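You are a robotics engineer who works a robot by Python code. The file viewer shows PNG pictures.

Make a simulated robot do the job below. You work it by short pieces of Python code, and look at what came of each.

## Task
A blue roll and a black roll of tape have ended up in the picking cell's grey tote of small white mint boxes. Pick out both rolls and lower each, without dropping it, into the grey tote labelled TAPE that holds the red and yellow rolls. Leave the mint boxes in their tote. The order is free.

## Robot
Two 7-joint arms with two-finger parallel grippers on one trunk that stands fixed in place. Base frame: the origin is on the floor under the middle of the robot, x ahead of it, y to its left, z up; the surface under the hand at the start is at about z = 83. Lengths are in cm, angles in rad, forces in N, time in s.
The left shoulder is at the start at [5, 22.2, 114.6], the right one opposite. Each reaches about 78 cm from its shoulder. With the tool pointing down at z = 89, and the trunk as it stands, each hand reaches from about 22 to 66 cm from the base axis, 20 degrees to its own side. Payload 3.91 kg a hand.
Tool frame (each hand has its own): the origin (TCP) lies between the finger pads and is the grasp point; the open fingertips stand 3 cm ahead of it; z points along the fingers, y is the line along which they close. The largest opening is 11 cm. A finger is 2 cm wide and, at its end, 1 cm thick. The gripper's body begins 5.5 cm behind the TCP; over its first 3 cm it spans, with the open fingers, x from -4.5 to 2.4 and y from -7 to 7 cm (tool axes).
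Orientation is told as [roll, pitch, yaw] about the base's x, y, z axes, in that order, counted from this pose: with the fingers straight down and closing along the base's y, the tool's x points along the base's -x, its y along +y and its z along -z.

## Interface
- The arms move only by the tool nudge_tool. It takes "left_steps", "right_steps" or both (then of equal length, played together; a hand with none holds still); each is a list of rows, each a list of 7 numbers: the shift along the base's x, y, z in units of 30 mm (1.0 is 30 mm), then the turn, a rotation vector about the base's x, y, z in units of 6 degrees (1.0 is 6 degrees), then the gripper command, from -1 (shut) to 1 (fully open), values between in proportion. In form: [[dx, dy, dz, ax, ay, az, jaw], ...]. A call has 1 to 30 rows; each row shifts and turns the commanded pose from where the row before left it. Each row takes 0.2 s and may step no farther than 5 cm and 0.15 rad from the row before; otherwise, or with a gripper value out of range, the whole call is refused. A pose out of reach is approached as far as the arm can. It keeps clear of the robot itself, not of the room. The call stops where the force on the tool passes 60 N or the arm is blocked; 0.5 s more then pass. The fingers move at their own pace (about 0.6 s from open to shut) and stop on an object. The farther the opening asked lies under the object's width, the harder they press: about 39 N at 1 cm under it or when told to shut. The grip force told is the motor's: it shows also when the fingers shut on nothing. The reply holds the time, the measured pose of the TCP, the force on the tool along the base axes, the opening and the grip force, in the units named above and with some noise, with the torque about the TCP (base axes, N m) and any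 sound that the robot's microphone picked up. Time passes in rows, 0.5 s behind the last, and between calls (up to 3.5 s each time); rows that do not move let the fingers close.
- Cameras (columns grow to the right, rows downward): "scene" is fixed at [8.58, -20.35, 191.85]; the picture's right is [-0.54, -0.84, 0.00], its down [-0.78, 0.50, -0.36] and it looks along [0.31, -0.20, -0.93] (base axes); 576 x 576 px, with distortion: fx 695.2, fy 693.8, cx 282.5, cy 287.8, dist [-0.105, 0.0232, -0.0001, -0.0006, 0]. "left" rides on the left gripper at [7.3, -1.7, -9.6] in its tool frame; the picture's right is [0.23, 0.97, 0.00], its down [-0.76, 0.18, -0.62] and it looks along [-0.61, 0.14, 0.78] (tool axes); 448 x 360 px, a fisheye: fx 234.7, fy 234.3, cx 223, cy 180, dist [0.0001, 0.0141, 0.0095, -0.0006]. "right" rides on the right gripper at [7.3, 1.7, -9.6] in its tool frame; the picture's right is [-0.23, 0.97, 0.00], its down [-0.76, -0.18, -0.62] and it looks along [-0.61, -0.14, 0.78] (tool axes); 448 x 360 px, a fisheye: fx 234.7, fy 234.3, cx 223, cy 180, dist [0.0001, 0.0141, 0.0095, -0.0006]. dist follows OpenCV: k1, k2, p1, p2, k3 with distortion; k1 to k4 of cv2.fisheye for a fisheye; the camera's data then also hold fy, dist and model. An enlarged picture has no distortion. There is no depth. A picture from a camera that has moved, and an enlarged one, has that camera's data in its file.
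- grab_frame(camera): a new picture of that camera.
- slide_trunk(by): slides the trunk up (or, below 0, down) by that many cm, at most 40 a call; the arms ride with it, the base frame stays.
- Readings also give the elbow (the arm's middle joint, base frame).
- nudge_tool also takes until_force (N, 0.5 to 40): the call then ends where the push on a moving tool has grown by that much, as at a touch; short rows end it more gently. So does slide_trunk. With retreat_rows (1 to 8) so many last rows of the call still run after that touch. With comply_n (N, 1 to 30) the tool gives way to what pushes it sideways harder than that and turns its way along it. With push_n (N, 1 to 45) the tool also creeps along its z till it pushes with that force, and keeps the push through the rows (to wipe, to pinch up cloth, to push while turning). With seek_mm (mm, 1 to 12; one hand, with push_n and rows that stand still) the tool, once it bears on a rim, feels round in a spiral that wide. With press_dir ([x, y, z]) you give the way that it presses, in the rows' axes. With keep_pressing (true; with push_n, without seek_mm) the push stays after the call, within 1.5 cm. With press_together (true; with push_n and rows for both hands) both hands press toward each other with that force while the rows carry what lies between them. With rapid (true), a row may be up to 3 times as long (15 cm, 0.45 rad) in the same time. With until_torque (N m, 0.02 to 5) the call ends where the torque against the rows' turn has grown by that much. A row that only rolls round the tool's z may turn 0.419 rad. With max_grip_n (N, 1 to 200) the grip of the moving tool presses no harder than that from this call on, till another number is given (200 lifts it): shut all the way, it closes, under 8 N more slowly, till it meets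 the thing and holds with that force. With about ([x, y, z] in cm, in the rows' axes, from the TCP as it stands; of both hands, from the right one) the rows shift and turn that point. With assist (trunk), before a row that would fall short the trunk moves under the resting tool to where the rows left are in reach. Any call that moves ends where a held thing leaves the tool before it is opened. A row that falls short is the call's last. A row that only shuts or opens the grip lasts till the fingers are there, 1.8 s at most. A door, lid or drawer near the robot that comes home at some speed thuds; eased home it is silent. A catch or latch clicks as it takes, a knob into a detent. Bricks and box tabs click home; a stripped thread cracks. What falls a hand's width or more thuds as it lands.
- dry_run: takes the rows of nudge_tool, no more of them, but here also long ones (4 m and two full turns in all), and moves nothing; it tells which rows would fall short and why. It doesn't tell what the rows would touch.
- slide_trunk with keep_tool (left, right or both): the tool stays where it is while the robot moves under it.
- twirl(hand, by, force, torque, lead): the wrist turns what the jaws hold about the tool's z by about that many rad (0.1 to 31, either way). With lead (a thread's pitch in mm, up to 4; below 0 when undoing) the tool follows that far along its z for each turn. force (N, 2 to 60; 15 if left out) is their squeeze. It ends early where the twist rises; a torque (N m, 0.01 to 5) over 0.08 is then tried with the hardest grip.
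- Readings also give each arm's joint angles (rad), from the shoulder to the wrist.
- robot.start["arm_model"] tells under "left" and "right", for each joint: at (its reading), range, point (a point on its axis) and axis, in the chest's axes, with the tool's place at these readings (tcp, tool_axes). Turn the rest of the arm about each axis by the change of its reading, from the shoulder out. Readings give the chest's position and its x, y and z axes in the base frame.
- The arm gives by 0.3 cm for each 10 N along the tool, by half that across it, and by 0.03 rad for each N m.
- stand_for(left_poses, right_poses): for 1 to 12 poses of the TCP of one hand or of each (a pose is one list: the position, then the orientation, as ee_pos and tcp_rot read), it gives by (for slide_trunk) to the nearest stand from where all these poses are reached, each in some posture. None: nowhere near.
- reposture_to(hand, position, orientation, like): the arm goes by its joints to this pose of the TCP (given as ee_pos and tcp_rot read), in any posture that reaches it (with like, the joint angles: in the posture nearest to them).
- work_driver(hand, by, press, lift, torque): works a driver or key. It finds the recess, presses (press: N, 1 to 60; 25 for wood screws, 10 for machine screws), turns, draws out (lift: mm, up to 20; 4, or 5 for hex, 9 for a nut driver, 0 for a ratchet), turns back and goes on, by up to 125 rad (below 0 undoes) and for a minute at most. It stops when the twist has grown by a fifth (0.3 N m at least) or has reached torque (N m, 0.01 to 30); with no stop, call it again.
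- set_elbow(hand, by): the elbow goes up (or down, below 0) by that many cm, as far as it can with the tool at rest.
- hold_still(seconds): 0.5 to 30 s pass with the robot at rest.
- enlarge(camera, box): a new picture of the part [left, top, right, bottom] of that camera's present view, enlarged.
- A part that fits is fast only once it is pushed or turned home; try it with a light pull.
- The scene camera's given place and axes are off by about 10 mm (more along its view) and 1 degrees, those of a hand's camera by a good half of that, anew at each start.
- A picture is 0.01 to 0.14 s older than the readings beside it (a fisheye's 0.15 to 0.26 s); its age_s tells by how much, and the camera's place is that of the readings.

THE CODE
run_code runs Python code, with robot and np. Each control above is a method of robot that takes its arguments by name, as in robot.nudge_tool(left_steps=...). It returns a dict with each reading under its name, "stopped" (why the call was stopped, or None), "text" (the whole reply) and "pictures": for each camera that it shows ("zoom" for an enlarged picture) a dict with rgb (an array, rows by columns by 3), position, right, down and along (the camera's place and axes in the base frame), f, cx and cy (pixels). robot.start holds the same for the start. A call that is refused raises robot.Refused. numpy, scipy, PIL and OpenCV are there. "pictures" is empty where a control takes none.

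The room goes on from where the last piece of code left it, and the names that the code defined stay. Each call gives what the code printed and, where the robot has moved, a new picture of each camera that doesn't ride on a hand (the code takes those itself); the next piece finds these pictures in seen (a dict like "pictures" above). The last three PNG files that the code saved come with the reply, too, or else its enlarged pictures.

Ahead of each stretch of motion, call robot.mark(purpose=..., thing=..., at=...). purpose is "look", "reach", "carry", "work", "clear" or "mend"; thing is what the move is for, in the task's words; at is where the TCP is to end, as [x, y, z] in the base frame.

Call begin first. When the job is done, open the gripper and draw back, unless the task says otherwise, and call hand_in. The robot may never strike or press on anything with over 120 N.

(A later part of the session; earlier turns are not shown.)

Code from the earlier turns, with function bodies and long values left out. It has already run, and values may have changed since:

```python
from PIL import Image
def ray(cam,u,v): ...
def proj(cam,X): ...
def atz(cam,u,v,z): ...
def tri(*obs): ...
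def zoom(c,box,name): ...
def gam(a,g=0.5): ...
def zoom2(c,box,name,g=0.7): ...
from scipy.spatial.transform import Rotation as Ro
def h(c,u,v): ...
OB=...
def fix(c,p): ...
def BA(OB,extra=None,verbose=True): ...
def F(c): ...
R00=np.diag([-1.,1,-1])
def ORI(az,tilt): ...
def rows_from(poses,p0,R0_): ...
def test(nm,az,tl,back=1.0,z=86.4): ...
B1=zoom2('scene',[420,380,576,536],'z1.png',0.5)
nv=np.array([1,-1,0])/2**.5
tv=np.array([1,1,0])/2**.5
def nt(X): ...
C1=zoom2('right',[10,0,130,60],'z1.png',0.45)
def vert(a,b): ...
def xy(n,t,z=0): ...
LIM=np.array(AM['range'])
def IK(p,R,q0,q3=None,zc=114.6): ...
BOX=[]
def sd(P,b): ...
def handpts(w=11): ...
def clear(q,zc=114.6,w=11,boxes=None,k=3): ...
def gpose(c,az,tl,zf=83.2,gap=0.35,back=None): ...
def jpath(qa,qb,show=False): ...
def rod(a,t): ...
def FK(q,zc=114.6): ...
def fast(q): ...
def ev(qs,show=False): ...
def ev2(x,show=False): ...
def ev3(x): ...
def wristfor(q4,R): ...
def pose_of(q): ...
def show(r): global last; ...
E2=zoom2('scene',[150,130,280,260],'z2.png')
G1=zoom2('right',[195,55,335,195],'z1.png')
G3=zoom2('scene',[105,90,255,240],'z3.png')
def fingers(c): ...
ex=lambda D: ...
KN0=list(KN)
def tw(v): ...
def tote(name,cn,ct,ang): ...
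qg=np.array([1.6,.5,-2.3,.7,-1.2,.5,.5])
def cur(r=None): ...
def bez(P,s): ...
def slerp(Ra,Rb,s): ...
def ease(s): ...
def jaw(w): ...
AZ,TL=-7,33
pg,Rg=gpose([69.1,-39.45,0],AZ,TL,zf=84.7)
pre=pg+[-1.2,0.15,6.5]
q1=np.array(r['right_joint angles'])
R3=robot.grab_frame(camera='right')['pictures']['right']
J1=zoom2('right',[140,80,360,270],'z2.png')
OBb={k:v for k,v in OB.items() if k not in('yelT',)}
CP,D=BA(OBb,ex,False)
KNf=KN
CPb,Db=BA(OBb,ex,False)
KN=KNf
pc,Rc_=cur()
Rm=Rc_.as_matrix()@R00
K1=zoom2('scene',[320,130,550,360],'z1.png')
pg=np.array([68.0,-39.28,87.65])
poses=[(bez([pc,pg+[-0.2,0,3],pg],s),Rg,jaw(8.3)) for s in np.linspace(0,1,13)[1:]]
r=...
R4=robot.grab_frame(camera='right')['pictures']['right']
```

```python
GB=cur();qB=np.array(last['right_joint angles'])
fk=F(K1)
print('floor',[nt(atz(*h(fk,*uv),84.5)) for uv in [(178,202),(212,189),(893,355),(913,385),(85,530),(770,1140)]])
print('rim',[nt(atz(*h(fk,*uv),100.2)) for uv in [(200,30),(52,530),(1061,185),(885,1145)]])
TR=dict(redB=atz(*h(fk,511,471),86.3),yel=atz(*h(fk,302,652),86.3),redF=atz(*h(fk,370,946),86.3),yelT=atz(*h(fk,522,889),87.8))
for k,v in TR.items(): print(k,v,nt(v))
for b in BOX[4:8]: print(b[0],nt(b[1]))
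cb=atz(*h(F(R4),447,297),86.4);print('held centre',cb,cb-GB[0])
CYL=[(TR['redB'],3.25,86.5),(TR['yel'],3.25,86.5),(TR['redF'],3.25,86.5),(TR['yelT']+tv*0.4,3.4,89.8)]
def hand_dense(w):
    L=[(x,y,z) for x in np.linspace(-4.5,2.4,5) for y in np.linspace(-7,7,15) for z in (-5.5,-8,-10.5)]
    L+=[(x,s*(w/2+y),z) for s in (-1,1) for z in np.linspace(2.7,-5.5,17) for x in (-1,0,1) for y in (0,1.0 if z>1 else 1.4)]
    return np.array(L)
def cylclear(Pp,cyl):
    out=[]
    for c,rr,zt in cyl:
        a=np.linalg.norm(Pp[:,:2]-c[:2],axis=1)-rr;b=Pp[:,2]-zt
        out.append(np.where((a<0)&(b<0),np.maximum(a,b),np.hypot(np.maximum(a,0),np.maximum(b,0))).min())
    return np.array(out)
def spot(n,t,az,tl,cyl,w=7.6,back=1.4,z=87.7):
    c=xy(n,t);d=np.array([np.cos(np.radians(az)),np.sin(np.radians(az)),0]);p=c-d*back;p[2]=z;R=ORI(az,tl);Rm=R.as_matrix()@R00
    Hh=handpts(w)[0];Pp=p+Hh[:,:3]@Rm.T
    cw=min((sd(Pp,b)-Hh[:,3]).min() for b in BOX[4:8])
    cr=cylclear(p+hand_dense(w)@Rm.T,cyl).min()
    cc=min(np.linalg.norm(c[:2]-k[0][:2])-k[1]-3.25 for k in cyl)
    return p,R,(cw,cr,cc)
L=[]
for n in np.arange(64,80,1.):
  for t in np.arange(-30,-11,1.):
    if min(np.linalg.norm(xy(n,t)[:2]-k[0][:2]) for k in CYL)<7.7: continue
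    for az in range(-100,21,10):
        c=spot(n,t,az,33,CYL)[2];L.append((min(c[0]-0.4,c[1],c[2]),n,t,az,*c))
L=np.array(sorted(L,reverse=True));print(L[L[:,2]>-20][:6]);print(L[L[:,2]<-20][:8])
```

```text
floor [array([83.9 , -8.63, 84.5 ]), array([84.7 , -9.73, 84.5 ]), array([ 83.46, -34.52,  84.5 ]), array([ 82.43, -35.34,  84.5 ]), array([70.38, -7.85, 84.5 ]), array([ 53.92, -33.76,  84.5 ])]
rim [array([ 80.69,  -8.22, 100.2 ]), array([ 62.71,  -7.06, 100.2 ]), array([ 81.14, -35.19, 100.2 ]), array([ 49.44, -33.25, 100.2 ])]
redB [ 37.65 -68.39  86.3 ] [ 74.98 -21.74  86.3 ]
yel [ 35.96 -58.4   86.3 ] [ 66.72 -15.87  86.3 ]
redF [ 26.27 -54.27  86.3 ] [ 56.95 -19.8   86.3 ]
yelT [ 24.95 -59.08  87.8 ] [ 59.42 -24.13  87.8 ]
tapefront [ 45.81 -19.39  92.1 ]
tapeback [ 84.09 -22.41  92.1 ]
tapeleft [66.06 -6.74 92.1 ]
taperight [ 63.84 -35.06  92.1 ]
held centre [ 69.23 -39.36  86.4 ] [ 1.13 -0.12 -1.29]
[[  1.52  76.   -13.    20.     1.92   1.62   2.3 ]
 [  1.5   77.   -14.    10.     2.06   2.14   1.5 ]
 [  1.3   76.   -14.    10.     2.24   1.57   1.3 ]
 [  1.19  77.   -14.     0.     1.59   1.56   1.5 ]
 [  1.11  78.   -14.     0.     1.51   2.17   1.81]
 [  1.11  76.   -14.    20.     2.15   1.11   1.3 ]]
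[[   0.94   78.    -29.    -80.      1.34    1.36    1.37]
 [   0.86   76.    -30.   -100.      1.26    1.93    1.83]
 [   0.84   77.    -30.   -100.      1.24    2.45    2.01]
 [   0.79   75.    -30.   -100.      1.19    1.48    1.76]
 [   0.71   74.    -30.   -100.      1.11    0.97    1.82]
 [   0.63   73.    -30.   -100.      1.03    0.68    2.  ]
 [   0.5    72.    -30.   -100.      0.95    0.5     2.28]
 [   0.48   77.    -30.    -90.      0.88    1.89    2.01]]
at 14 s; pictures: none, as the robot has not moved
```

```python
def sim(q,poses,sub=4):
    q=np.array(q,float);out=[]
    for (p,R,j) in poses:
        Rt=R.as_matrix()@R00
        for k in list(range(sub,0,-1))+[1]:
            f=FK(q);e=np.r_[(p-f[0])/100,Ro.from_matrix(Rt@f[1].T).as_rotvec()]/k
            J=np.vstack([np.cross(f[3],(f[0]-f[2])/100).T,f[3].T])
            q=np.clip(q+J.T@np.linalg.solve(J@J.T+1e-6*np.eye(6),e),LIM[:,0],LIM[:,1])
        out.append(q.copy())
    return out
pa=np.array([55.98,-34.49,111.02]);Ra=Ro.from_euler('xyz',[0,.714,2.861])
print('check sim',sim([2.354,0.948,-2.274,1.709,-1.759,1.068,1.051],[(bez([pa,pre+[-2,0.3,9],pre],ease(s)),slerp(Ra,Rg,ease(s)),0) for s in np.linspace(0,1,12)[1:]])[-1],'real [1.695, 0.719, -2.026, 0.932, -1.475, 0.784, 0.382]')
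BOX[4:8]=tote('tape',65.3,-20.8,-3.9)
from scipy.interpolate import BSpline
def spline(C,N,e0=0.25,e1=0.25):
    C=np.array(C,float);k=min(3,len(C)-1);kn=np.r_[[0]*k,np.linspace(0,1,len(C)-k+1),[1]*k]
    Pp=BSpline(kn,C,k)(np.linspace(0,1,600));s=np.r_[0,np.cumsum(np.linalg.norm(np.diff(Pp,axis=0),axis=1))];s/=s[-1]
    u=(np.arange(N)+.5)/N;v=np.minimum(1,np.minimum(u/e0,(1-u)/e1))+0.08;S=np.cumsum(v)/v.sum()
    return np.array([np.interp(S,s,Pp[:,i]) for i in range(3)]).T,S
def report(q,poses,w,off=None):
    for (p,R,j),qq in zip(poses,sim(q,poses)):
        s=''
        if off is not None:
            Pp=p+R.apply(off);s=min(sd(Pp,b).min() for b in BOX).round(1)
        print(nt(p),qq,clear(qq,114.6,w,k=2),s)
def ring(c,p,R):
    a=np.linspace(0,6.28,16);return R.inv().apply(np.vstack([np.c_[c[0]+3.25*np.cos(a),c[1]+3.25*np.sin(a),np.full(16,z)] for z in (84.5,86.5)])-p)
offB=ring(cb,*GB)
pl,Rl,c=spot(76.8,-13.8,12,33.1,CYL,back=1.15);print(pl,c)
pc,Rc_=cur()
top=pl+[0,0,6]-0.7*nv-0.9*tv
C=[pc,pc+[-0.5,0,7],xy(73,19,106),xy(72,8,108.5),xy(72,-8,108.5),xy(73.5,-16,108),xy(75,-15.8,100),top]
Pp,S=spline(C,24)
poses=[(p,slerp(Rc_,Rl,ease(np.clip((s-.15)/.65,0,1))),jaw(5.0)) for p,s in zip(Pp,S)]
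report(qB,poses+[(pl,Rl,0)],6.5,offB)
print(robot.dry_run(right_steps=rows_from(poses+[(pl,Rl,jaw(5))],pc,Rc_))['text'])
```

```text
check sim [ 1.75  0.7  -2.15  0.94 -1.39  0.74  0.38] real [1.695, 0.719, -2.026, 0.932, -1.475, 0.784, 0.382]
[ 43.42 -64.3   87.7 ] (np.float64(2.090980917219783), np.float64(2.405338685315345), np.float64(1.6437372972179247))
[75.87 20.38 88.21] [ 1.53  0.62 -1.99  0.74 -1.43  0.68  0.3 ] [('finger-mintback', 2.6), ('cam-mintback', 3.1)] 3.0
[75.81 20.32 89.26] [ 1.55  0.64 -1.99  0.77 -1.44  0.7   0.32] [('finger-mintback', 2.7), ('cam-mintback', 3.5)] 3.1
[75.68 20.23 90.84] [ 1.59  0.66 -2.    0.82 -1.46  0.72  0.34] [('finger-mintback', 2.8), ('body-mintback', 3.9)] 3.2
[75.45 20.06 92.94] [ 1.64  0.69 -2.01  0.87 -1.47  0.76  0.36] [('finger-mintback', 3.0), ('body-mintback', 4.1)] 3.4
[75.1  19.79 95.55] [ 1.71  0.72 -2.01  0.93 -1.48  0.8   0.39] [('finger-mintback', 3.4), ('body-mintback', 4.5)] 3.8
[74.57 19.28 98.64] [ 1.78  0.75 -2.02  1.   -1.5   0.86  0.41] [('finger-mintback', 3.9), ('finger-mintleft', 5.3)] 4.3
[ 73.88  18.31 101.87] [ 1.86  0.8  -2.02  1.07 -1.5   0.92  0.4 ] [('finger-mintback', 4.6), ('finger-mintleft', 6.3)] 5.0
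[ 73.18  16.55 104.72] [ 1.94  0.87 -2.01  1.15 -1.5   0.98  0.38] [('finger-mintback', 5.7), ('body-mintright', 7.4)] 5.8
[ 72.65  13.77 106.66] [ 2.    0.96 -2.    1.23 -1.5   1.03  0.33] [('finger-mintback', 7.1), ('body-mintright', 8.3)] 6.9
[ 72.34  10.49 107.64] [ 2.05  1.06 -2.    1.31 -1.49  1.07  0.25] [('finger-mintright', 6.5), ('finger-mintback', 7.9)] 6.5
[ 72.16   7.08 108.09] [ 2.09  1.16 -1.99  1.36 -1.48  1.1   0.15] [('finger-mintright', 4.8), ('finger-mintback', 8.3)] 4.7
[ 72.07   3.64 108.32] [ 2.12  1.26 -1.98  1.39 -1.46  1.14  0.04] [('finger-mintright', 4.7), ('finger-mintback', 8.5)] 4.5
[ 72.05   0.2  108.44] [ 2.15  1.35 -1.97  1.4  -1.44  1.19 -0.07] [('finger-mintright', 4.8), ('finger-tapeleft', 6.6)] 4.6
[ 72.1   -3.25 108.46] [ 2.18  1.42 -1.95  1.39 -1.42  1.24 -0.19] [('finger-mintright', 4.9), ('finger-tapeleft', 5.0)] 4.7
[ 72.25  -6.69 108.42] [ 2.2   1.49 -1.93  1.36 -1.4   1.29 -0.31] [('elbow-post', 4.6), ('finger-tapeleft', 4.8)] 4.6
[ 72.57 -10.12 108.25] [ 2.22  1.54 -1.92  1.31 -1.39  1.34 -0.43] [('elbow-post', 3.6), ('fore-post', 4.5)] 4.4
[ 73.17 -13.36 107.34] [ 2.23  1.57 -1.92  1.24 -1.38  1.37 -0.54] [('elbow-post', 2.9), ('fore-post', 3.4)] 3.7
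[ 74.   -15.22 104.66] [ 2.19  1.59 -1.95  1.18 -1.34  1.31 -0.63] [('elbow-post', 2.6), ('fore-post', 2.8)] 3.1
[ 74.59 -15.67 101.57] [ 2.14  1.59 -2.01  1.16 -1.27  1.22 -0.69] [('fore-post', 2.7), ('elbow-post', 2.8)] 3.3
[ 74.96 -15.74  98.95] [ 2.09  1.58 -2.07  1.13 -1.21  1.14 -0.74] [('fore-post', 2.9), ('elbow-post', 3.1)] 3.4
[ 75.2  -15.73  96.85] [ 2.05  1.57 -2.11  1.12 -1.15  1.07 -0.78] [('fore-post', 3.2), ('elbow-post', 3.3)] 3.4
[ 75.35 -15.7   95.27] [ 2.01  1.56 -2.15  1.1  -1.09  1.02 -0.81] [('body-tapeback', 3.1), ('finger-tapeleft', 3.3)] 3.3
[ 75.43 -15.68  94.22] [ 1.99  1.55 -2.17  1.09 -1.05  0.99 -0.84] [('body-tapeback', 3.0), ('finger-tapeleft', 3.3)] 3.3
[ 75.47 -15.66  93.7 ] [ 1.97  1.54 -2.18  1.08 -1.03  0.97 -0.85] [('body-tapeback', 2.9), ('finger-tapeleft', 3.3)] 3.3
[ 76.17 -14.76  87.7 ] [ 1.75  1.42 -2.27  0.97 -0.69  0.79 -1.05] [('body-tapeback', 2.3), ('finger-tapeleft', 2.4)] 2.3
every row is in reach
at 14 s; pictures: scene
```

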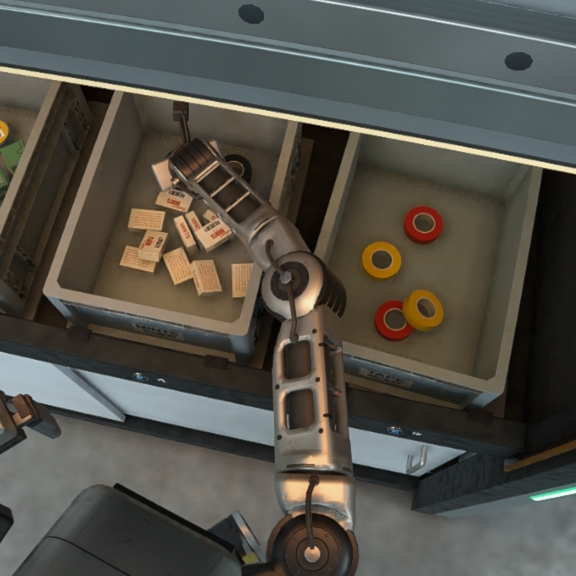

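```python
fb,fc=F(B1),F(C1)
print('bar',vert(h(fb,1150,440),h(fc,392,2)),vert(h(fb,1150,593),h(fc,478,2)),nt(atz(*h(fc,458,141),92.3)))
pl,Rl,c=spot(76.9,-13.9,8,33.1,CYL,back=1.15);print(pl,c)
top=pl+[0,0,4.5]-0.3*nv-0.5*tv
C=[pc,pc+[-0.5,0,7],xy(73.5,19,106),xy(73,8,108.5),xy(73.5,-8,108.5),xy(75,-15.5,108.5),xy(75.7,-15.4,100),top]
Pp,S=spline(C,24)
poses=[(p,slerp(Rc_,Rl,ease(np.clip((s-.15)/.65,0,1))),jaw(5.0)) for p,s in zip(Pp,S)]
pk,Rk=gpose(D['black'],-45,28,zf=84.4)
back=[(pl,Rl,0),(xy(75,-15,107),Rl,0),(xy(73,-2,109),slerp(Rl,Rk,.5),0),(xy(73,13,107),Rk,0),(pk,Rk,0)]
print(robot.dry_run(right_steps=rows_from(poses+back,pc,Rc_))['text'])
Q=sim(qB,poses+back,8);print(min(clear(q,114.6,6.5,k=1)[0][::-1] for q in Q[:25]),Q[24],Q[-1],clear(Q[-1],114.6,8))
```

```text
bar (array([ 37.71, -39.95, 113.42]), np.float64(94.7)) (array([ 35.65, -40.77, 111.78]), np.float64(90.3)) [ 39.66 -40.23  92.3 ]
[ 43.41 -64.37  87.7 ] (np.float64(1.9448760656107682), np.float64(2.2262792463869285), np.float64(1.5695675159618716))
every row is in reach
(2.2, 'finger-tapeleft') [ 1.76  1.44 -2.25  1.02 -0.78  0.75 -0.92] [ 1.58  0.69 -2.06  0.84 -1.68  0.94  1.09] [('cam-mintback', 2.1), ('body-mintright', 2.3), ('finger-mintright', 3.8)]
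at 14 s; pictures: scene
```

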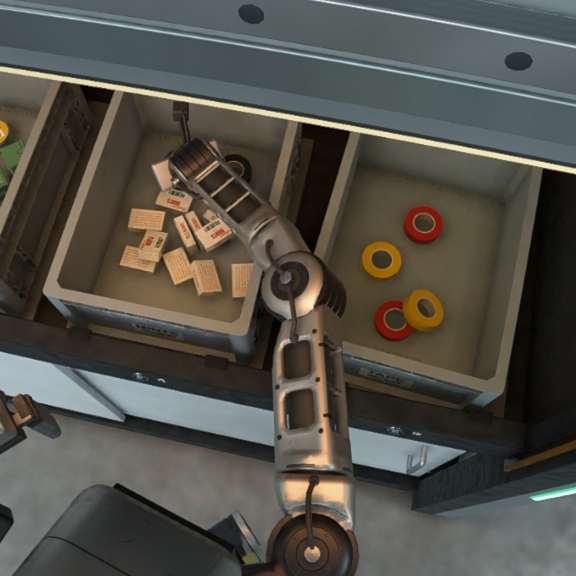

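```python
robot.mark(purpose='carry',thing='blue roll of tape',at=[float(x) for x in pl])
r=robot.nudge_tool(right_steps=rows_from(poses,pc,Rc_));show(r);print(top)
def look(name='z1.png'):
    c=robot.grab_frame(camera='right')['pictures']['right'];c['id']=1
    Image.fromarray(gam(c['rgb'],0.7)).resize((896,720),Image.LANCZOS).save(name);return c
R5=look();q1=np.array(r['right_joint angles'])
print(clear(q1,r['chest position'][2],6.5,k=5))
report(q1,[(pl,Rl,0)],7.6)
```

```text
stopped None
time 18.9
right_ee_pos [42.65, -64.37, 92.31]
right_tcp_rot [0.004, 0.576, -3.001]
right_contact_force [0.7, -0.4, -0.7]
right_gripper_width 6.41
right_grasp_force 17.9
right_joint angles [1.862, 1.539, -2.112, 1.112, -1.058, 0.892, -0.759]
right_elbow [8.01, -51.78, 114.2]
chest position [0.02, 0.03, 114.55]
{"right joints allow a turn about the tool's z of": [3.665, -2.094]}
[ 42.84 -64.51  92.2 ]
[('finger-tapeleft', 2.8), ('body-tapeback', 3.0), ('finger-tapeback', 3.4), ('elbow-post', 3.7), ('fore-post', 4.0)]
[ 76.21 -14.82  87.7 ] [ 1.71  1.45 -2.19  1.02 -0.8   0.75 -0.92] [('finger-tapeleft', 1.9), ('finger-tapeback', 2.5)]
at 19 s; pictures: scene, z1.png
```

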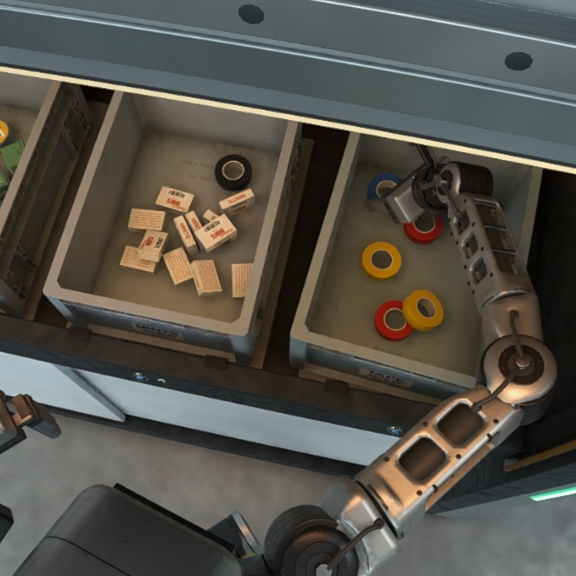

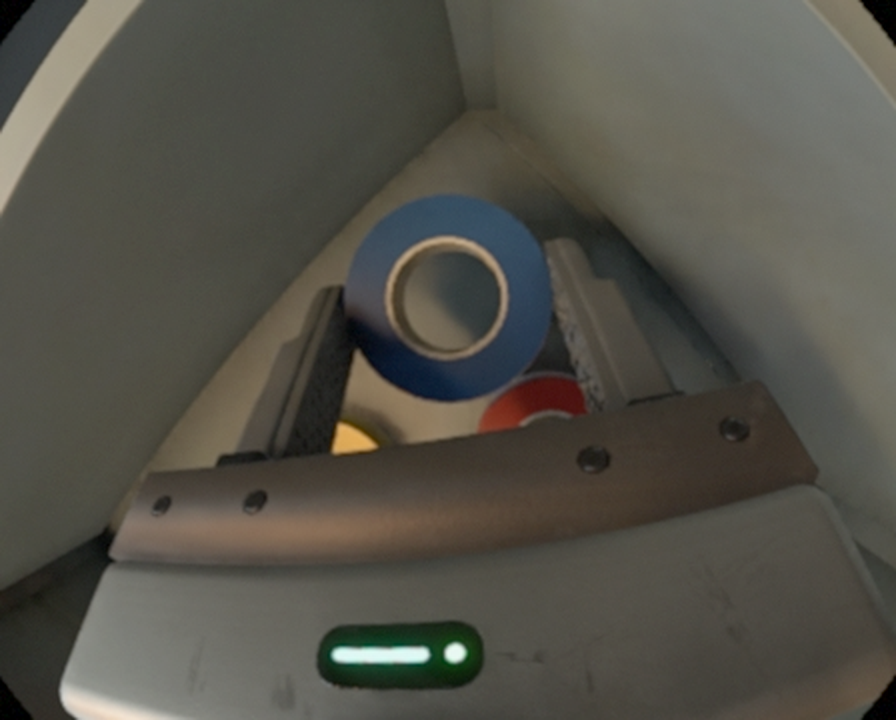

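```python
pc,Rc_=cur()
cfin=xy(76.9,-13.9)
e=[atz(*h(F(R5),*uv),86.3) for uv in [(545,375),(500,393),(480,425),(360,428)]]
print([np.linalg.norm((a-TR['redB'])[:2]).round(2) for a in e],[np.linalg.norm((a-cfin)[:2]).round(2) for a in e],nt(atz(*h(F(R5),468,110),84.5)),nt(atz(*h(F(R5),300,275),84.5)))
M1=zoom2('scene',[170,120,300,250],'z2.png');M1['id']=0
if min(np.linalg.norm((a-cfin)[:2]) for a in e)>4.0:
    end=pl-[0,0,0.45]
    poses=[(bez([pc,pl+[0,0,2],end],1-(1-s)**1.6),Rl,jaw(5.0)) for s in np.linspace(0,1,13)[1:]]
    r=robot.nudge_tool(right_steps=rows_from(poses,pc,Rc_),until_force=3);show(r)
    R6=look()
```

```text
[np.float64(3.17), np.float64(3.51), np.float64(3.58), np.float64(8.68)] [np.float64(5.15), np.float64(4.8), np.float64(5.92), np.float64(7.49)] [83.26 -8.38 84.5 ] [72.09 -7.74 84.5 ]
stopped stopped in row 12 (right hand): the force on the tool changed by as much as was asked; the commanded pose now lies on the row's line, as far along as the tool got
time 22.0
right_ee_pos [43.48, -64.39, 87.71]
right_tcp_rot [0.002, 0.581, -3.001]
right_contact_force [0.0, 0.2, -0.1]
right_gripper_width 6.41
right_grasp_force 18.5
right_joint angles [1.679, 1.449, -2.152, 1.018, -0.808, 0.754, -0.916]
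right_elbow [10.3, -51.62, 113.89]
chest position [0.02, 0.03, 114.54]
{"right joints allow a turn about the tool's z of": [4.014, -2.094], 'stopped in row 12 (right hand)': "the force on the tool changed by as much as was asked; the commanded pose now lies on the row's line, as far along as the tool got"}
at 22 s; pictures: scene, z2.png, z1.png
```

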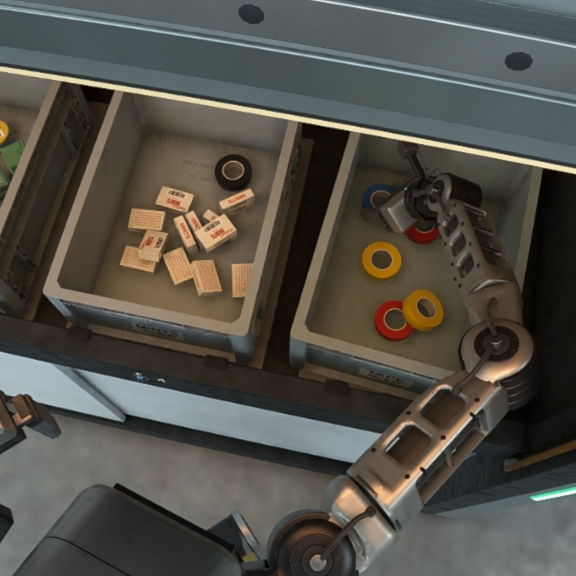

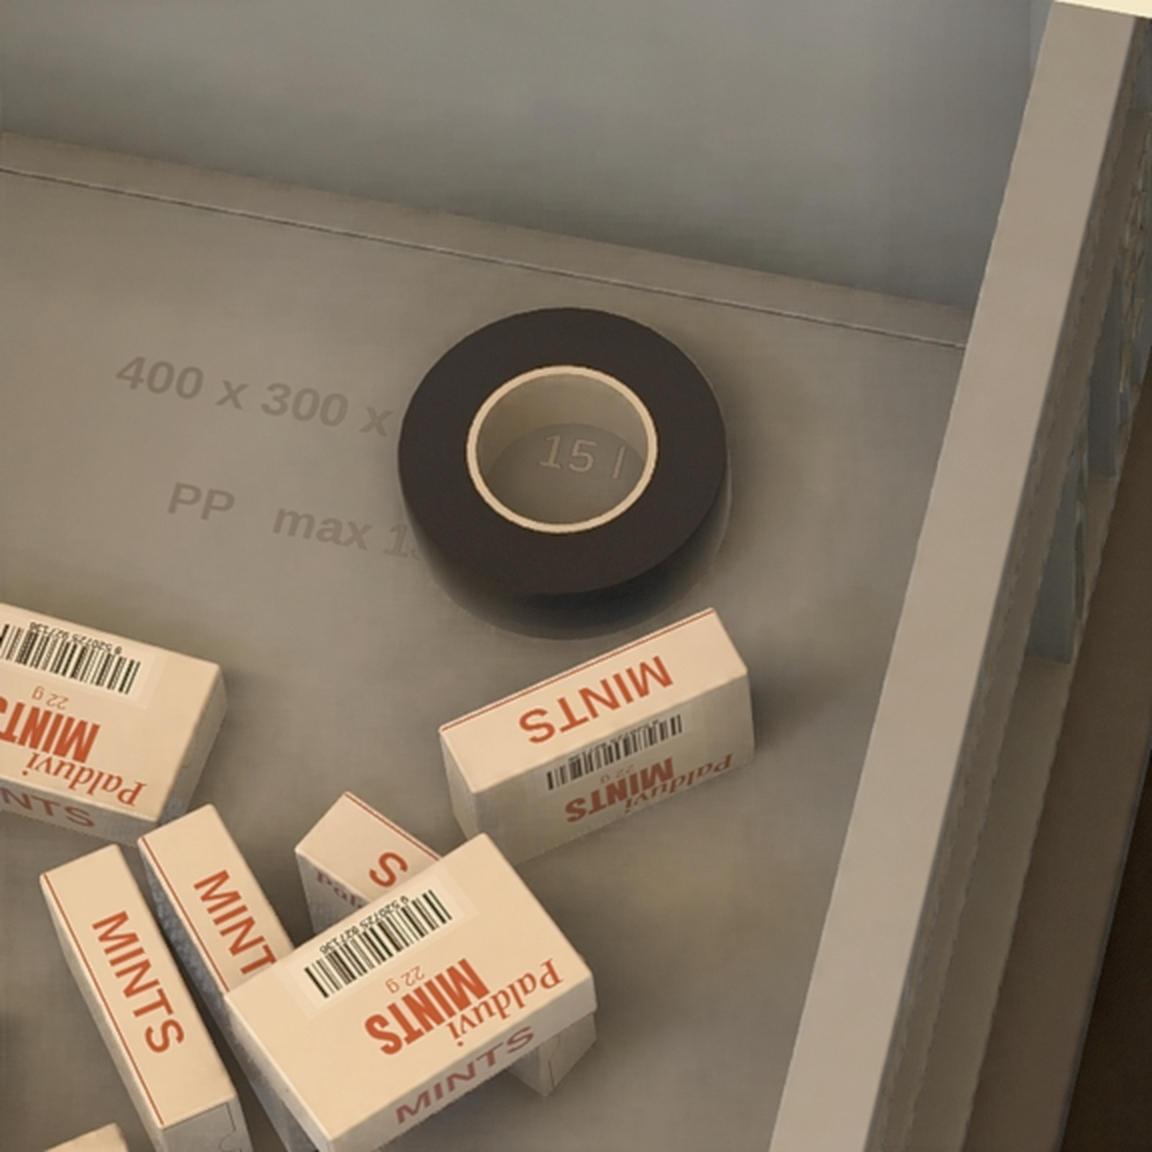

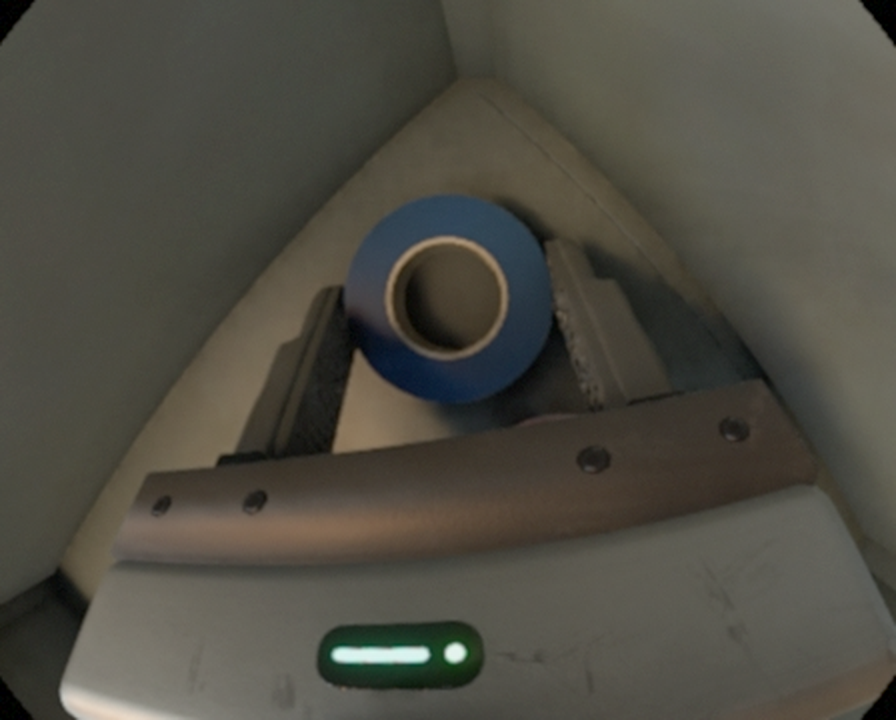

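```python
fm=F(M1)
cs=np.array([atz(*h(fm,*uv),88.3) for uv in [(441,729),(713,608),(747,672),(472,795)]]);print(cs,atz(*h(fm,562,449),86.4))
u=cs[1]-cs[0];ang=np.arctan2(u[1],u[0]);cc=cs.mean(0);cc[2]=86.5
MB=('box',cc,Ro.from_euler('z',ang).as_matrix(),np.array([np.linalg.norm(u)/2,0.9,2.1]))
cs2=np.array([atz(*h(fm,*uv),90.0) for uv in [(226,993),(483,833),(592,970),(333,1135)]]);u=cs2[1]-cs2[0];c2=cs2.mean(0);c2[2]=88.5
MB2=('box2',c2,Ro.from_euler('z',np.arctan2(u[1],u[0])).as_matrix(),np.array([3,2.1,1.9]))
print('body width',np.linalg.norm(atz(*h(F(G3),178,570),119.5)-atz(*h(F(G3),866,385),119.5)))
CK=np.array([63.35,-46.27,0])
def gk(az,tl):
    a=np.radians(tl);d=np.array([np.cos(np.radians(az)),np.sin(np.radians(az)),0]);p=CK-d*(1.9*np.sin(a));p[2]=84.62+3*np.cos(a)+.9*np.sin(a);return p,ORI(az,tl)
for az in (-45,-40,-35):
  for tl in (24,27,30):
    p,R=gk(az,tl);q,e=IK(p,R,qg,-1.95);Hd=p+hand_dense(8.2)@(R.as_matrix()@R00).T
    print(az,tl,p,q[3].round(2),sd(Hd,MB).min().round(1),sd(Hd,MB2).min().round(1),clear(q,114.6,8.2,k=4))
```

```text
[[ 58.38 -40.78  88.3 ]
 [ 57.84 -46.51  88.3 ]
 [ 56.32 -46.34  88.3 ]
 [ 56.86 -40.56  88.3 ]] [ 63.37 -46.32  86.4 ]
body width 11.272991240833868
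-45 24 [ 62.8  -45.72  87.73] 0.72 1.3 2.7 [('cam-mintback', 1.0), ('body-mintright', 2.3), ('finger-mintright', 3.7), ('fore-mintright', 3.9)]
-45 27 [ 62.74 -45.66  87.7 ] 0.81 1.1 2.4 [('cam-mintback', 1.8), ('body-mintright', 2.3), ('fore-mintright', 3.6), ('finger-mintright', 3.7)]
-45 30 [ 62.68 -45.6   87.67] 0.88 0.9 2.2 [('body-mintright', 2.3), ('cam-mintback', 2.6), ('fore-mintright', 3.2), ('finger-mintright', 3.7)]
-40 24 [ 62.76 -45.77  87.73] 0.76 1.6 2.8 [('cam-mintback', 0.9), ('body-mintright', 1.5), ('finger-mintright', 3.4), ('fore-mintright', 3.7)]
-40 27 [ 62.69 -45.72  87.7 ] 0.84 1.5 2.5 [('body-mintright', 1.5), ('cam-mintback', 1.6), ('fore-mintright', 3.2), ('finger-mintright', 3.3)]
-40 30 [ 62.62 -45.66  87.67] 0.92 1.2 2.2 [('body-mintright', 1.5), ('cam-mintback', 2.4), ('fore-mintright', 2.8), ('finger-mintright', 3.3)]
-35 24 [ 62.72 -45.83  87.73] 0.78 2.0 2.8 [('cam-mintback', 0.7), ('body-mintright', 0.8), ('finger-mintright', 3.1), ('finger-mintback', 3.4)]
-35 27 [ 62.64 -45.78  87.7 ] 0.87 1.8 2.5 [('body-mintright', 0.7), ('cam-mintback', 1.5), ('finger-mintright', 3.0), ('fore-mintright', 3.0)]
-35 30 [ 62.57 -45.73  87.67] 0.94 1.6 2.2 [('body-mintright', 0.7), ('cam-mintback', 2.3), ('fore-mintright', 2.5), ('finger-mintright', 3.0)]
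at 22 s; pictures: none, as the robot has not moved
```

```python
pk,Rk=gk(-41,28);prek=pk+[0,0,5]+0.3*tv-0.3*nv
pc,Rc_=cur();q1=np.array(last['right_joint angles'])
C=[pc,pc+[0,0,7]-0.2*nv-0.2*tv,xy(75,-15.8,107),xy(73.5,-7,108.5),xy(73,6,108.5),xy(73.5,14,108),xy(75.7,13,100),prek]
Pp,S=spline(C,22)
poses=[(p,slerp(Rc_,Rk,ease(np.clip((s-.22)/.58,0,1))),jaw(8.0)) for p,s in zip(Pp,S)]
Q=sim(q1,poses);cl=[clear(q,114.6,8.0,k=1)[0] for q in Q];print(cl)
rows=rows_from(poses,pc,Rc_);dr=robot.dry_run(right_steps=rows)['text'];print(dr)
if min(c[1] for c in cl)>1.4 and dr.startswith('every'):
    robot.mark(purpose='clear',thing='blue roll of tape',at=[float(x) for x in pc])
    r=robot.nudge_tool(right_steps=[[0,0,0,0,0,0,jaw(8.0)]]);show(r)
    robot.mark(purpose='reach',thing='black roll of tape',at=[float(x) for x in pk])
    r=robot.nudge_tool(right_steps=rows);show(r);print(prek)
    R7=look();q1=np.array(r['right_joint angles']);print(clear(q1,114.6,8.0,k=5));report(q1,[(pk,Rk,0)],8.0)
    N1=zoom2('right',[140,80,360,270],'z2.png');N1['id']=1;print(proj(F(N1),D['black'])*2+.5)
```

```text
[('finger-tapeleft', 1.8), ('finger-tapeleft', 1.9), ('finger-tapeleft', 1.9), ('finger-tapeleft', 2.0), ('finger-tapeleft', 2.0), ('finger-tapeleft', 2.0), ('finger-tapeleft', 1.6), ('finger-tapeleft', 2.8), ('finger-tapeleft', 4.2), ('finger-tapeleft', 4.6), ('finger-tapeleft', 4.7), ('finger-mintright', 5.2), ('finger-mintright', 4.7), ('finger-mintright', 4.6), ('finger-mintright', 5.0), ('finger-mintright', 5.2), ('body-mintright', 4.4), ('body-mintright', 2.7), ('body-mintright', 2.4), ('body-mintright', 2.2), ('body-mintright', 2.0), ('body-mintright', 1.9)]
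every row is in reach
stopped None
time 22.6
right_ee_pos [43.3, -64.42, 87.7]
right_tcp_rot [0.002, 0.581, -3.001]
right_contact_force [-0.6, 0.3, 0.5]
right_gripper_width 8.0
right_grasp_force 0.1
right_joint angles [1.681, 1.452, -2.152, 1.023, -0.813, 0.752, -0.913]
right_elbow [10.35, -51.75, 113.94]
chest position [0.02, 0.03, 114.55]
{'left_mean force': [0.21, -0.07, -0.03], 'right_mean force': [-0.15, 0.08, 0.35], "right joints allow a turn about the tool's z of": [4.014, -2.094]}
stopped None
time 27.3
right_ee_pos [62.56, -45.32, 92.51]
right_tcp_rot [-0.003, 0.487, 2.429]
right_contact_force [0.3, -0.4, -0.1]
right_gripper_width 8.0
right_grasp_force 0.1
right_joint angles [1.649, 0.763, -1.963, 0.941, -1.738, 1.035, 1.009]
right_elbow [27.58, -41.55, 115.8]
chest position [0.02, 0.04, 114.55]
{"right joints allow a turn about the tool's z of": [1.92, -4.014]}
[ 62.68 -45.26  92.69]
[('body-mintright', 1.8), ('finger-mintright', 3.7), ('finger-mintback', 4.1), ('cam-mintback', 4.6), ('w7-mintright', 6.0)]
[76.62 12.02 87.69] [ 1.55  0.73 -1.97  0.86 -1.74  0.94  1.02] [('body-mintright', 1.6), ('cam-mintback', 1.9)] 
[355.43 334.75]
at 27 s; pictures: scene, z1.png, z2.png
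```

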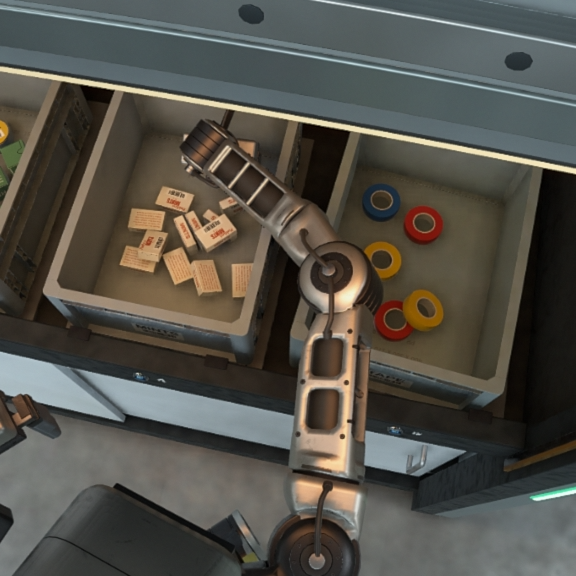

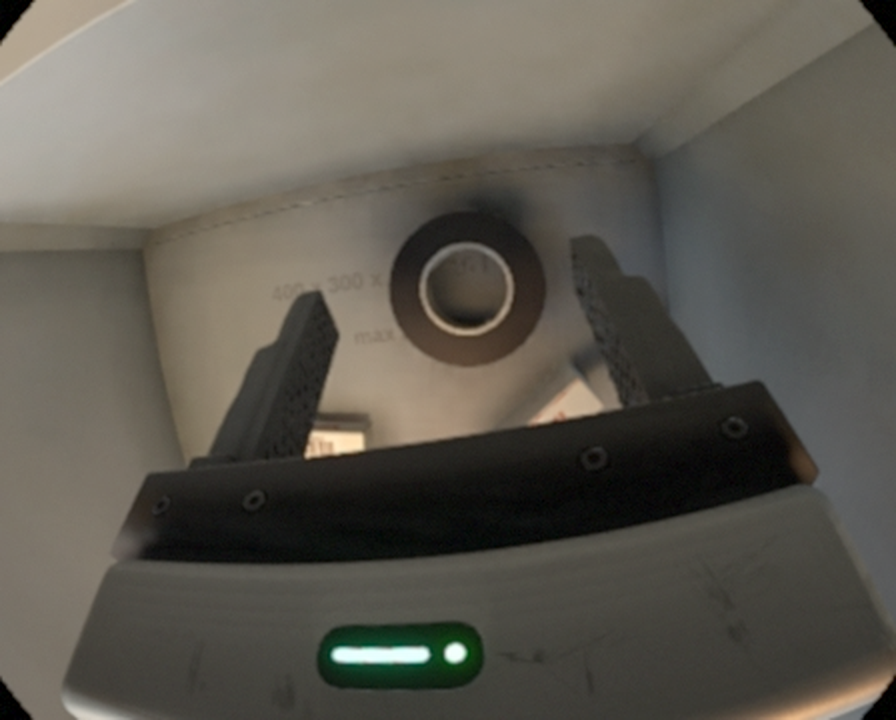

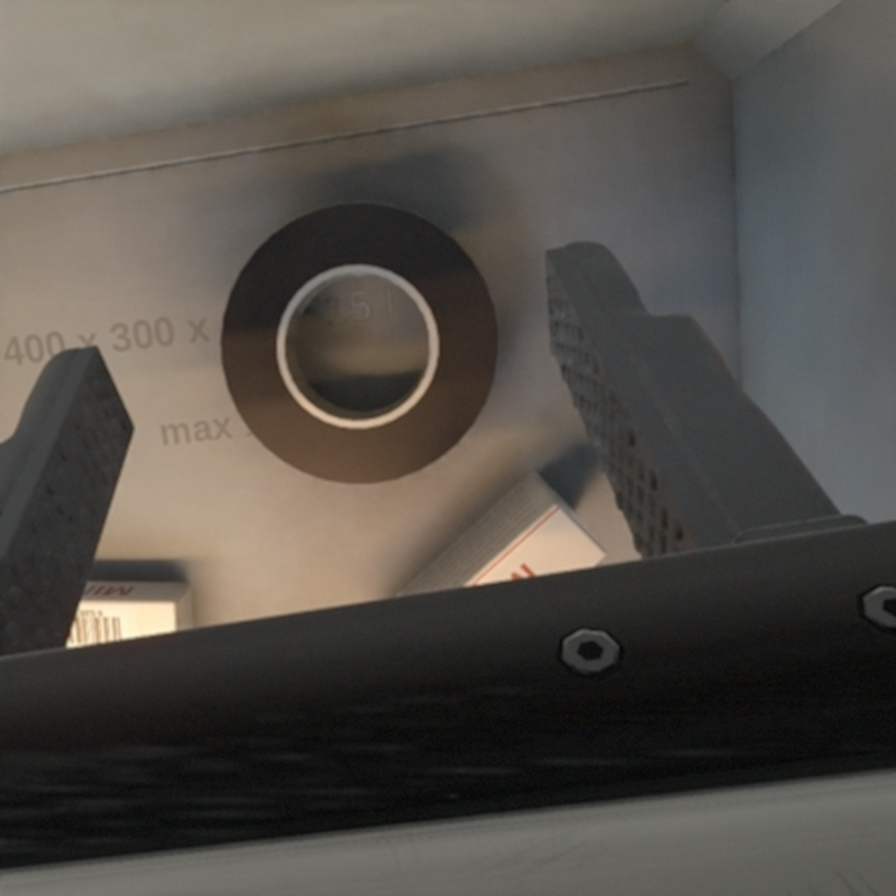

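```python
ck=atz(*h(F(N1),358,346),86.4);print(ck,atz(*h(F(N1),558,503),88.3))
CK=(ck*0.75+np.array([63.35,-46.27,0])*0.25)
pk,Rk=gk(-41,28);pc,Rc_=cur();print(pk,sd(pk+hand_dense(7)@(Rk.as_matrix()@R00).T,MB).min())
poses=[(bez([pc,pk+[0,0,2.5],pk],1-(1-s)**1.3),Rk,jaw(8.0)) for s in np.linspace(0,1,11)[1:]]
r=robot.nudge_tool(right_steps=rows_from(poses,pc,Rc_),until_force=4);show(r)
if not r['stopped']:
    r=robot.nudge_tool(right_steps=[[0,0,0,0,0,0,jaw(5.0)]],max_grip_n=20);show(r)
R8=look()
```

```text
[ 63.19 -46.15  86.4 ] [ 57.81 -46.42  88.3 ]
[ 62.56 -45.6   87.69] 1.1429764090736119
stopped None
time 29.9
right_ee_pos [62.75, -45.6, 87.75]
right_tcp_rot [-0.003, 0.487, 2.422]
right_contact_force [0.0, 0.6, -0.4]
right_gripper_width 8.0
right_grasp_force 0.1
right_joint angles [1.545, 0.726, -1.962, 0.866, -1.745, 0.948, 1.023]
right_elbow [28.8, -40.63, 113.14]
chest position [0.02, 0.03, 114.55]
{"right joints allow a turn about the tool's z of": [1.92, -4.014]}
stopped None
time 31.0
right_ee_pos [62.75, -45.62, 87.75]
right_tcp_rot [-0.003, 0.487, 2.422]
right_contact_force [0.2, -0.1, 0.3]
right_gripper_width 6.39
right_grasp_force 19.0
right_joint angles [1.543, 0.726, -1.962, 0.864, -1.745, 0.949, 1.023]
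right_elbow [28.8, -40.63, 113.14]
chest position [0.02, 0.03, 114.55]
{'left_mean force': [-0.09, 0.07, 0.19], 'right_mean force': [0.13, 0.14, -0.06], "right joints allow a turn about the tool's z of": [1.92, -4.014]}
at 31 s; pictures: scene, z1.png
```

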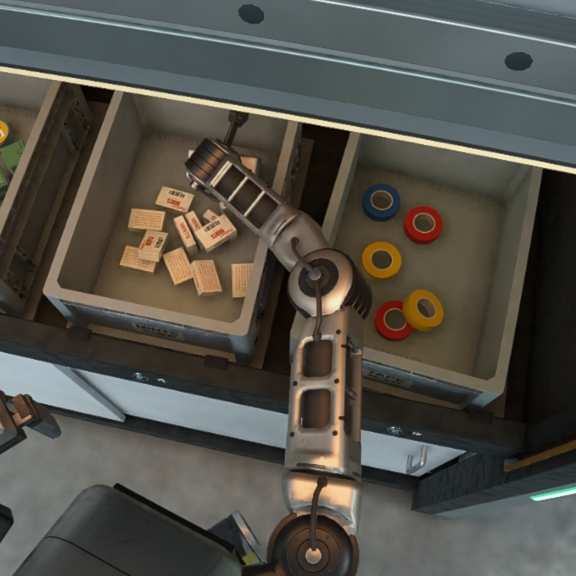

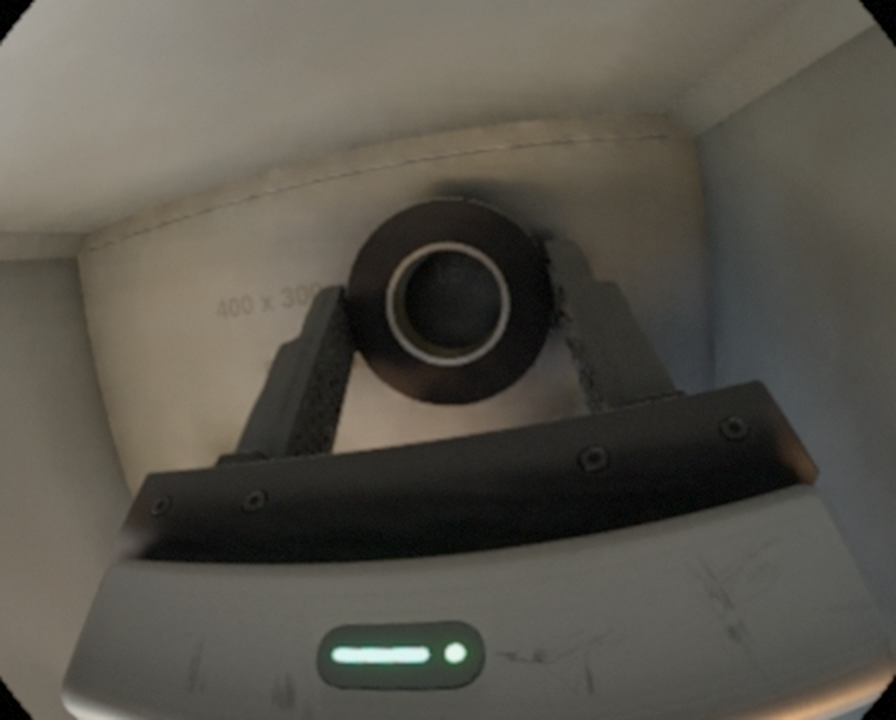

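```python
GK=cur();qK=np.array(last['right_joint angles'])
ck=atz(*h(F(R8),448,302),86.4);print(ck,ck-GK[0]);offK=ring(ck,*GK)
S2=dict(seen['scene']);S2['id']=0
bl=atz(F(S2),381,200,86.4);print(nt(bl))
CYL2=CYL+[(bl,3.25,86.5)]
L=[]
for n in np.arange(52,80,1.):
  for t in np.arange(-31,-10,0.5):
    if min(np.linalg.norm(xy(n,t)[:2]-k[0][:2]) for k in CYL2)<7.7: continue
    for az in range(-140,51,10):
        c=spot(n,t,az,28,CYL2,back=0.7)[2];L.append((min(c[0]-0.2,c[1],c[2]),n,t,az,*c))
L=np.array(sorted(L,reverse=True));print(L[:10]);print(L[L[:,3]>-100][:10])
```

```text
[ 63.34 -46.16  86.4 ] [ 0.59 -0.54 -1.35]
[ 77.54 -13.92  86.4 ]
[[   1.76   70.    -28.5  -140.      2.32    1.76    1.9 ]
 [   1.7    71.    -29.   -140.      1.9     2.32    1.78]
 [   1.63   70.    -29.   -140.      1.83    1.68    2.3 ]
 [   1.5    70.    -28.   -140.      2.82    1.88    1.5 ]
 [   1.35   72.    -29.   -130.      1.65    1.87    1.35]
 [   1.35   72.    -29.   -140.      1.96    2.87    1.35]
 [   1.35   71.    -28.5  -140.      2.39    2.35    1.35]
 [   1.34   69.    -28.   -140.      2.75    1.34    2.16]
 [   1.33   73.    -29.5  -140.      1.53    3.51    1.51]
 [   1.32   74.    -29.5  -140.      1.6     3.85    1.32]]
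[[  1.06  57.   -12.    40.     1.48   1.06   1.3 ]
 [  1.04  58.   -11.5   30.     1.27   1.04   1.86]
 [  1.03  56.   -12.    50.     1.23   1.49   1.35]
 [  0.99  58.   -12.    40.     1.41   0.99   1.37]
 [  0.99  56.   -12.    40.     1.29   0.99   1.35]
 [  0.97  57.   -12.    50.     1.17   1.41   1.3 ]
 [  0.9   58.   -12.    50.     1.1    1.31   1.37]
 [  0.85  56.   -11.5   40.     1.05   1.41   1.85]
 [  0.78  57.   -11.5   40.     0.98   1.49   1.8 ]
 [  0.72  58.   -12.    30.     1.75   0.72   1.37]]
at 31 s; pictures: none, as the robot has not moved
```

```python
pl,Rl,c=spot(70.7,-28.7,-137,27.9,CYL2,back=0.8,z=87.75);print(pl,c)
pc,Rc_=cur()
top=pl+[0,0,4.5]+0.4*tv
C=[pc,pc+[0,0,7]+0.4*tv-0.2*nv,xy(74.5,13.5,106.5),xy(72,3,108.5),xy(70.5,-13,108.5),xy(70.5,-24,108),xy(70.7,-26.5,100),top]
Pp,S=spline(C,25)
poses=[(p,slerp(Rc_,Rl,ease(np.clip((s-.2)/.65,0,1))),jaw(5.0)) for p,s in zip(Pp,S)]
rows=rows_from(poses,pc,Rc_);print(np.linalg.norm(np.array(rows)[:,3:6],axis=1).max()*6*np.pi/180)
def turnprof(N,a,b,ramp=3):
    i=np.arange(N);v=np.clip(np.minimum(i-a+1,b-i+1)/ramp,0,1);return np.cumsum(v)/v.sum()
poses=[(p,slerp(Rc_,Rl,s),jaw(5.0)) for p,s in zip(Pp,turnprof(25,6,20))]
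rows=rows_from(poses,pc,Rc_);print(np.linalg.norm(np.array(rows)[:,3:6],axis=1).max()*6*np.pi/180)
report(qK,poses+[(pl,Rl,0)],6.5,offK)
print(robot.dry_run(right_steps=rows_from(poses+[(pl,Rl,jaw(5))],pc,Rc_))['text'])
```

```text
[ 30.28 -69.74  87.75] (np.float64(2.1559619012416897), np.float64(1.9430235306560901), np.float64(1.6712327584541704))
0.1992216925819945
0.1286856822622645
[76.61 12.14 88.27] [ 1.55  0.73 -1.96  0.87 -1.74  0.96  1.02] [('body-mintright', 1.8), ('cam-mintback', 2.0)] 2.4
[76.57 12.2  89.32] [ 1.58  0.74 -1.96  0.89 -1.74  0.98  1.02] [('body-mintright', 1.8), ('cam-mintback', 2.4)] 2.5
[76.49 12.3  90.88] [ 1.61  0.75 -1.96  0.91 -1.74  1.01  1.02] [('body-mintright', 1.9), ('cam-mintback', 3.3)] 2.5
[76.33 12.41 92.97] [ 1.65  0.76 -1.95  0.94 -1.74  1.05  1.01] [('body-mintright', 2.0), ('finger-mintback', 4.2)] 2.7
[76.07 12.51 95.57] [ 1.71  0.77 -1.95  0.97 -1.74  1.1   1.01] [('body-mintright', 2.2), ('finger-mintback', 4.5)] 3.0
[75.64 12.49 98.69] [ 1.77  0.79 -1.94  1.   -1.74  1.17  1.  ] [('body-mintright', 2.4), ('finger-mintright', 4.8)] 3.4
[ 75.    12.08 102.13] [ 1.84  0.8  -1.94  1.04 -1.74  1.25  1.04] [('finger-mintright', 4.5), ('body-mintright', 4.8)] 4.0
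[ 74.16  10.67 105.23] [ 1.92  0.82 -1.94  1.09 -1.75  1.35  1.12] [('finger-mintright', 3.9), ('finger-mintback', 6.8)] 4.8
[ 73.28   7.88 107.14] [ 1.98  0.88 -1.96  1.17 -1.77  1.45  1.24] [('finger-mintright', 3.5), ('finger-mintback', 8.0)] 3.7
[ 72.57   4.51 107.92] [ 2.03  0.95 -1.97  1.24 -1.79  1.53  1.35] [('finger-mintright', 4.2), ('finger-tapeleft', 7.7)] 4.1
[ 72.01   1.04 108.24] [ 2.07  1.02 -1.99  1.3  -1.81  1.6   1.44] [('finger-mintright', 4.6), ('finger-tapeleft', 5.5)] 4.4
[ 71.57  -2.47 108.39] [ 2.11  1.09 -2.    1.34 -1.84  1.66  1.52] [('finger-mintright', 4.7), ('finger-tapeleft', 4.7)] 4.5
[ 71.21  -5.98 108.46] [ 2.14  1.16 -2.01  1.37 -1.86  1.73  1.59] [('finger-tapeleft', 4.9), ('finger-mintright', 6.3)] 4.6
[ 70.92  -9.5  108.45] [ 2.17  1.22 -2.02  1.37 -1.89  1.78  1.65] [('finger-tapeleft', 4.7), ('finger-mintright', 9.4)] 4.6
[ 70.7  -13.03 108.4 ] [ 2.19  1.28 -2.03  1.36 -1.92  1.83  1.7 ] [('finger-tapeleft', 5.5), ('elbow-post', 9.6)] 5.2
[ 70.57 -16.56 108.22] [ 2.22  1.33 -2.04  1.33 -1.96  1.88  1.74] [('finger-tapeleft', 8.3), ('elbow-post', 8.3)] 7.6
[ 70.52 -20.03 107.57] [ 2.23  1.37 -2.04  1.29 -1.99  1.9   1.77] [('elbow-post', 7.2), ('upper-post', 7.7)] 10.3
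[ 70.56 -23.07 105.83] [ 2.21  1.41 -2.06  1.24 -2.    1.89  1.82] [('elbow-post', 6.5), ('upper-post', 7.1)] 7.7
[ 70.62 -25.05 102.93] [ 2.15  1.42 -2.09  1.18 -1.98  1.84  1.91] [('finger-taperight', 6.5), ('elbow-post', 6.5)] 5.4
[ 70.67 -26.09  99.97] [ 2.08  1.42 -2.12  1.13 -1.93  1.78  1.99] [('finger-taperight', 5.8), ('body-tapeback', 6.5)] 4.4
[ 70.7  -26.68  97.42] [ 2.02  1.41 -2.14  1.1  -1.88  1.71  2.04] [('finger-taperight', 5.4), ('body-tapeback', 5.8)] 3.8
[ 70.71 -27.05  95.36] [ 1.97  1.41 -2.16  1.09 -1.86  1.65  2.05] [('finger-taperight', 5.1), ('body-tapeback', 5.6)] 3.4
[ 70.72 -27.29  93.81] [ 1.93  1.41 -2.18  1.08 -1.83  1.6   2.06] [('finger-taperight', 4.8), ('body-tapeback', 5.5)] 3.2
[ 70.73 -27.43  92.77] [ 1.9   1.4  -2.19  1.07 -1.81  1.57  2.07] [('finger-taperight', 4.7), ('cam-taperight', 5.1)] 3.1
[ 70.73 -27.5   92.25] [ 1.89  1.4  -2.2   1.06 -1.81  1.55  2.07] [('finger-taperight', 4.6), ('cam-taperight', 4.6)] 3.0
[ 70.73 -27.9   87.75] [ 1.75  1.36 -2.24  1.01 -1.71  1.41  2.1 ] [('cam-taperight', 2.2), ('finger-taperight', 4.2)] 2.6
every row is in reach
at 31 s; pictures: scene
```

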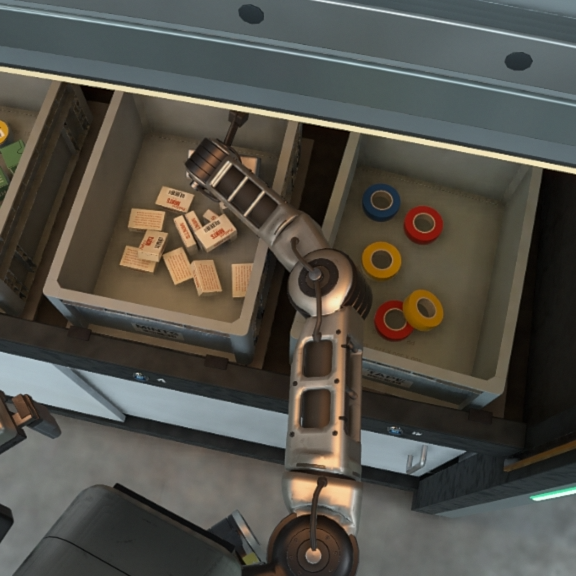

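```python
robot.mark(purpose='carry',thing='black roll of tape',at=[float(x) for x in pl])
r=robot.nudge_tool(right_steps=rows);show(r);print(top)
R9=look();q1=np.array(r['right_joint angles'])
print(clear(q1,r['chest position'][2],6.5,k=5));print(clear(sim(q1,[(pl,Rl,0)])[0],114.6,7.8,k=5))
```

```text
stopped None
time 36.3
right_ee_pos [30.47, -69.42, 92.17]
right_tcp_rot [0.002, 0.492, 0.752]
right_contact_force [0.1, 0.4, -0.8]
right_gripper_width 6.39
right_grasp_force 18.3
right_joint angles [1.883, 1.401, -2.183, 1.068, -1.813, 1.562, 2.073]
right_elbow [11.67, -51.31, 115.41]
chest position [0.02, 0.02, 114.55]
{"right joints allow a turn about the tool's z of": [0.873, -5.061]}
[ 30.57 -69.46  92.25]
[('finger-taperight', 4.6), ('cam-taperight', 4.7), ('body-tapeback', 5.6), ('elbow-post', 6.7), ('body-taperight', 7.3)]
[('cam-taperight', 2.2), ('finger-taperight', 4.2), ('body-tapeback', 5.5), ('body-taperight', 6.9), ('finger-tapeback', 7.0)]
at 36 s; pictures: scene, z1.png
```

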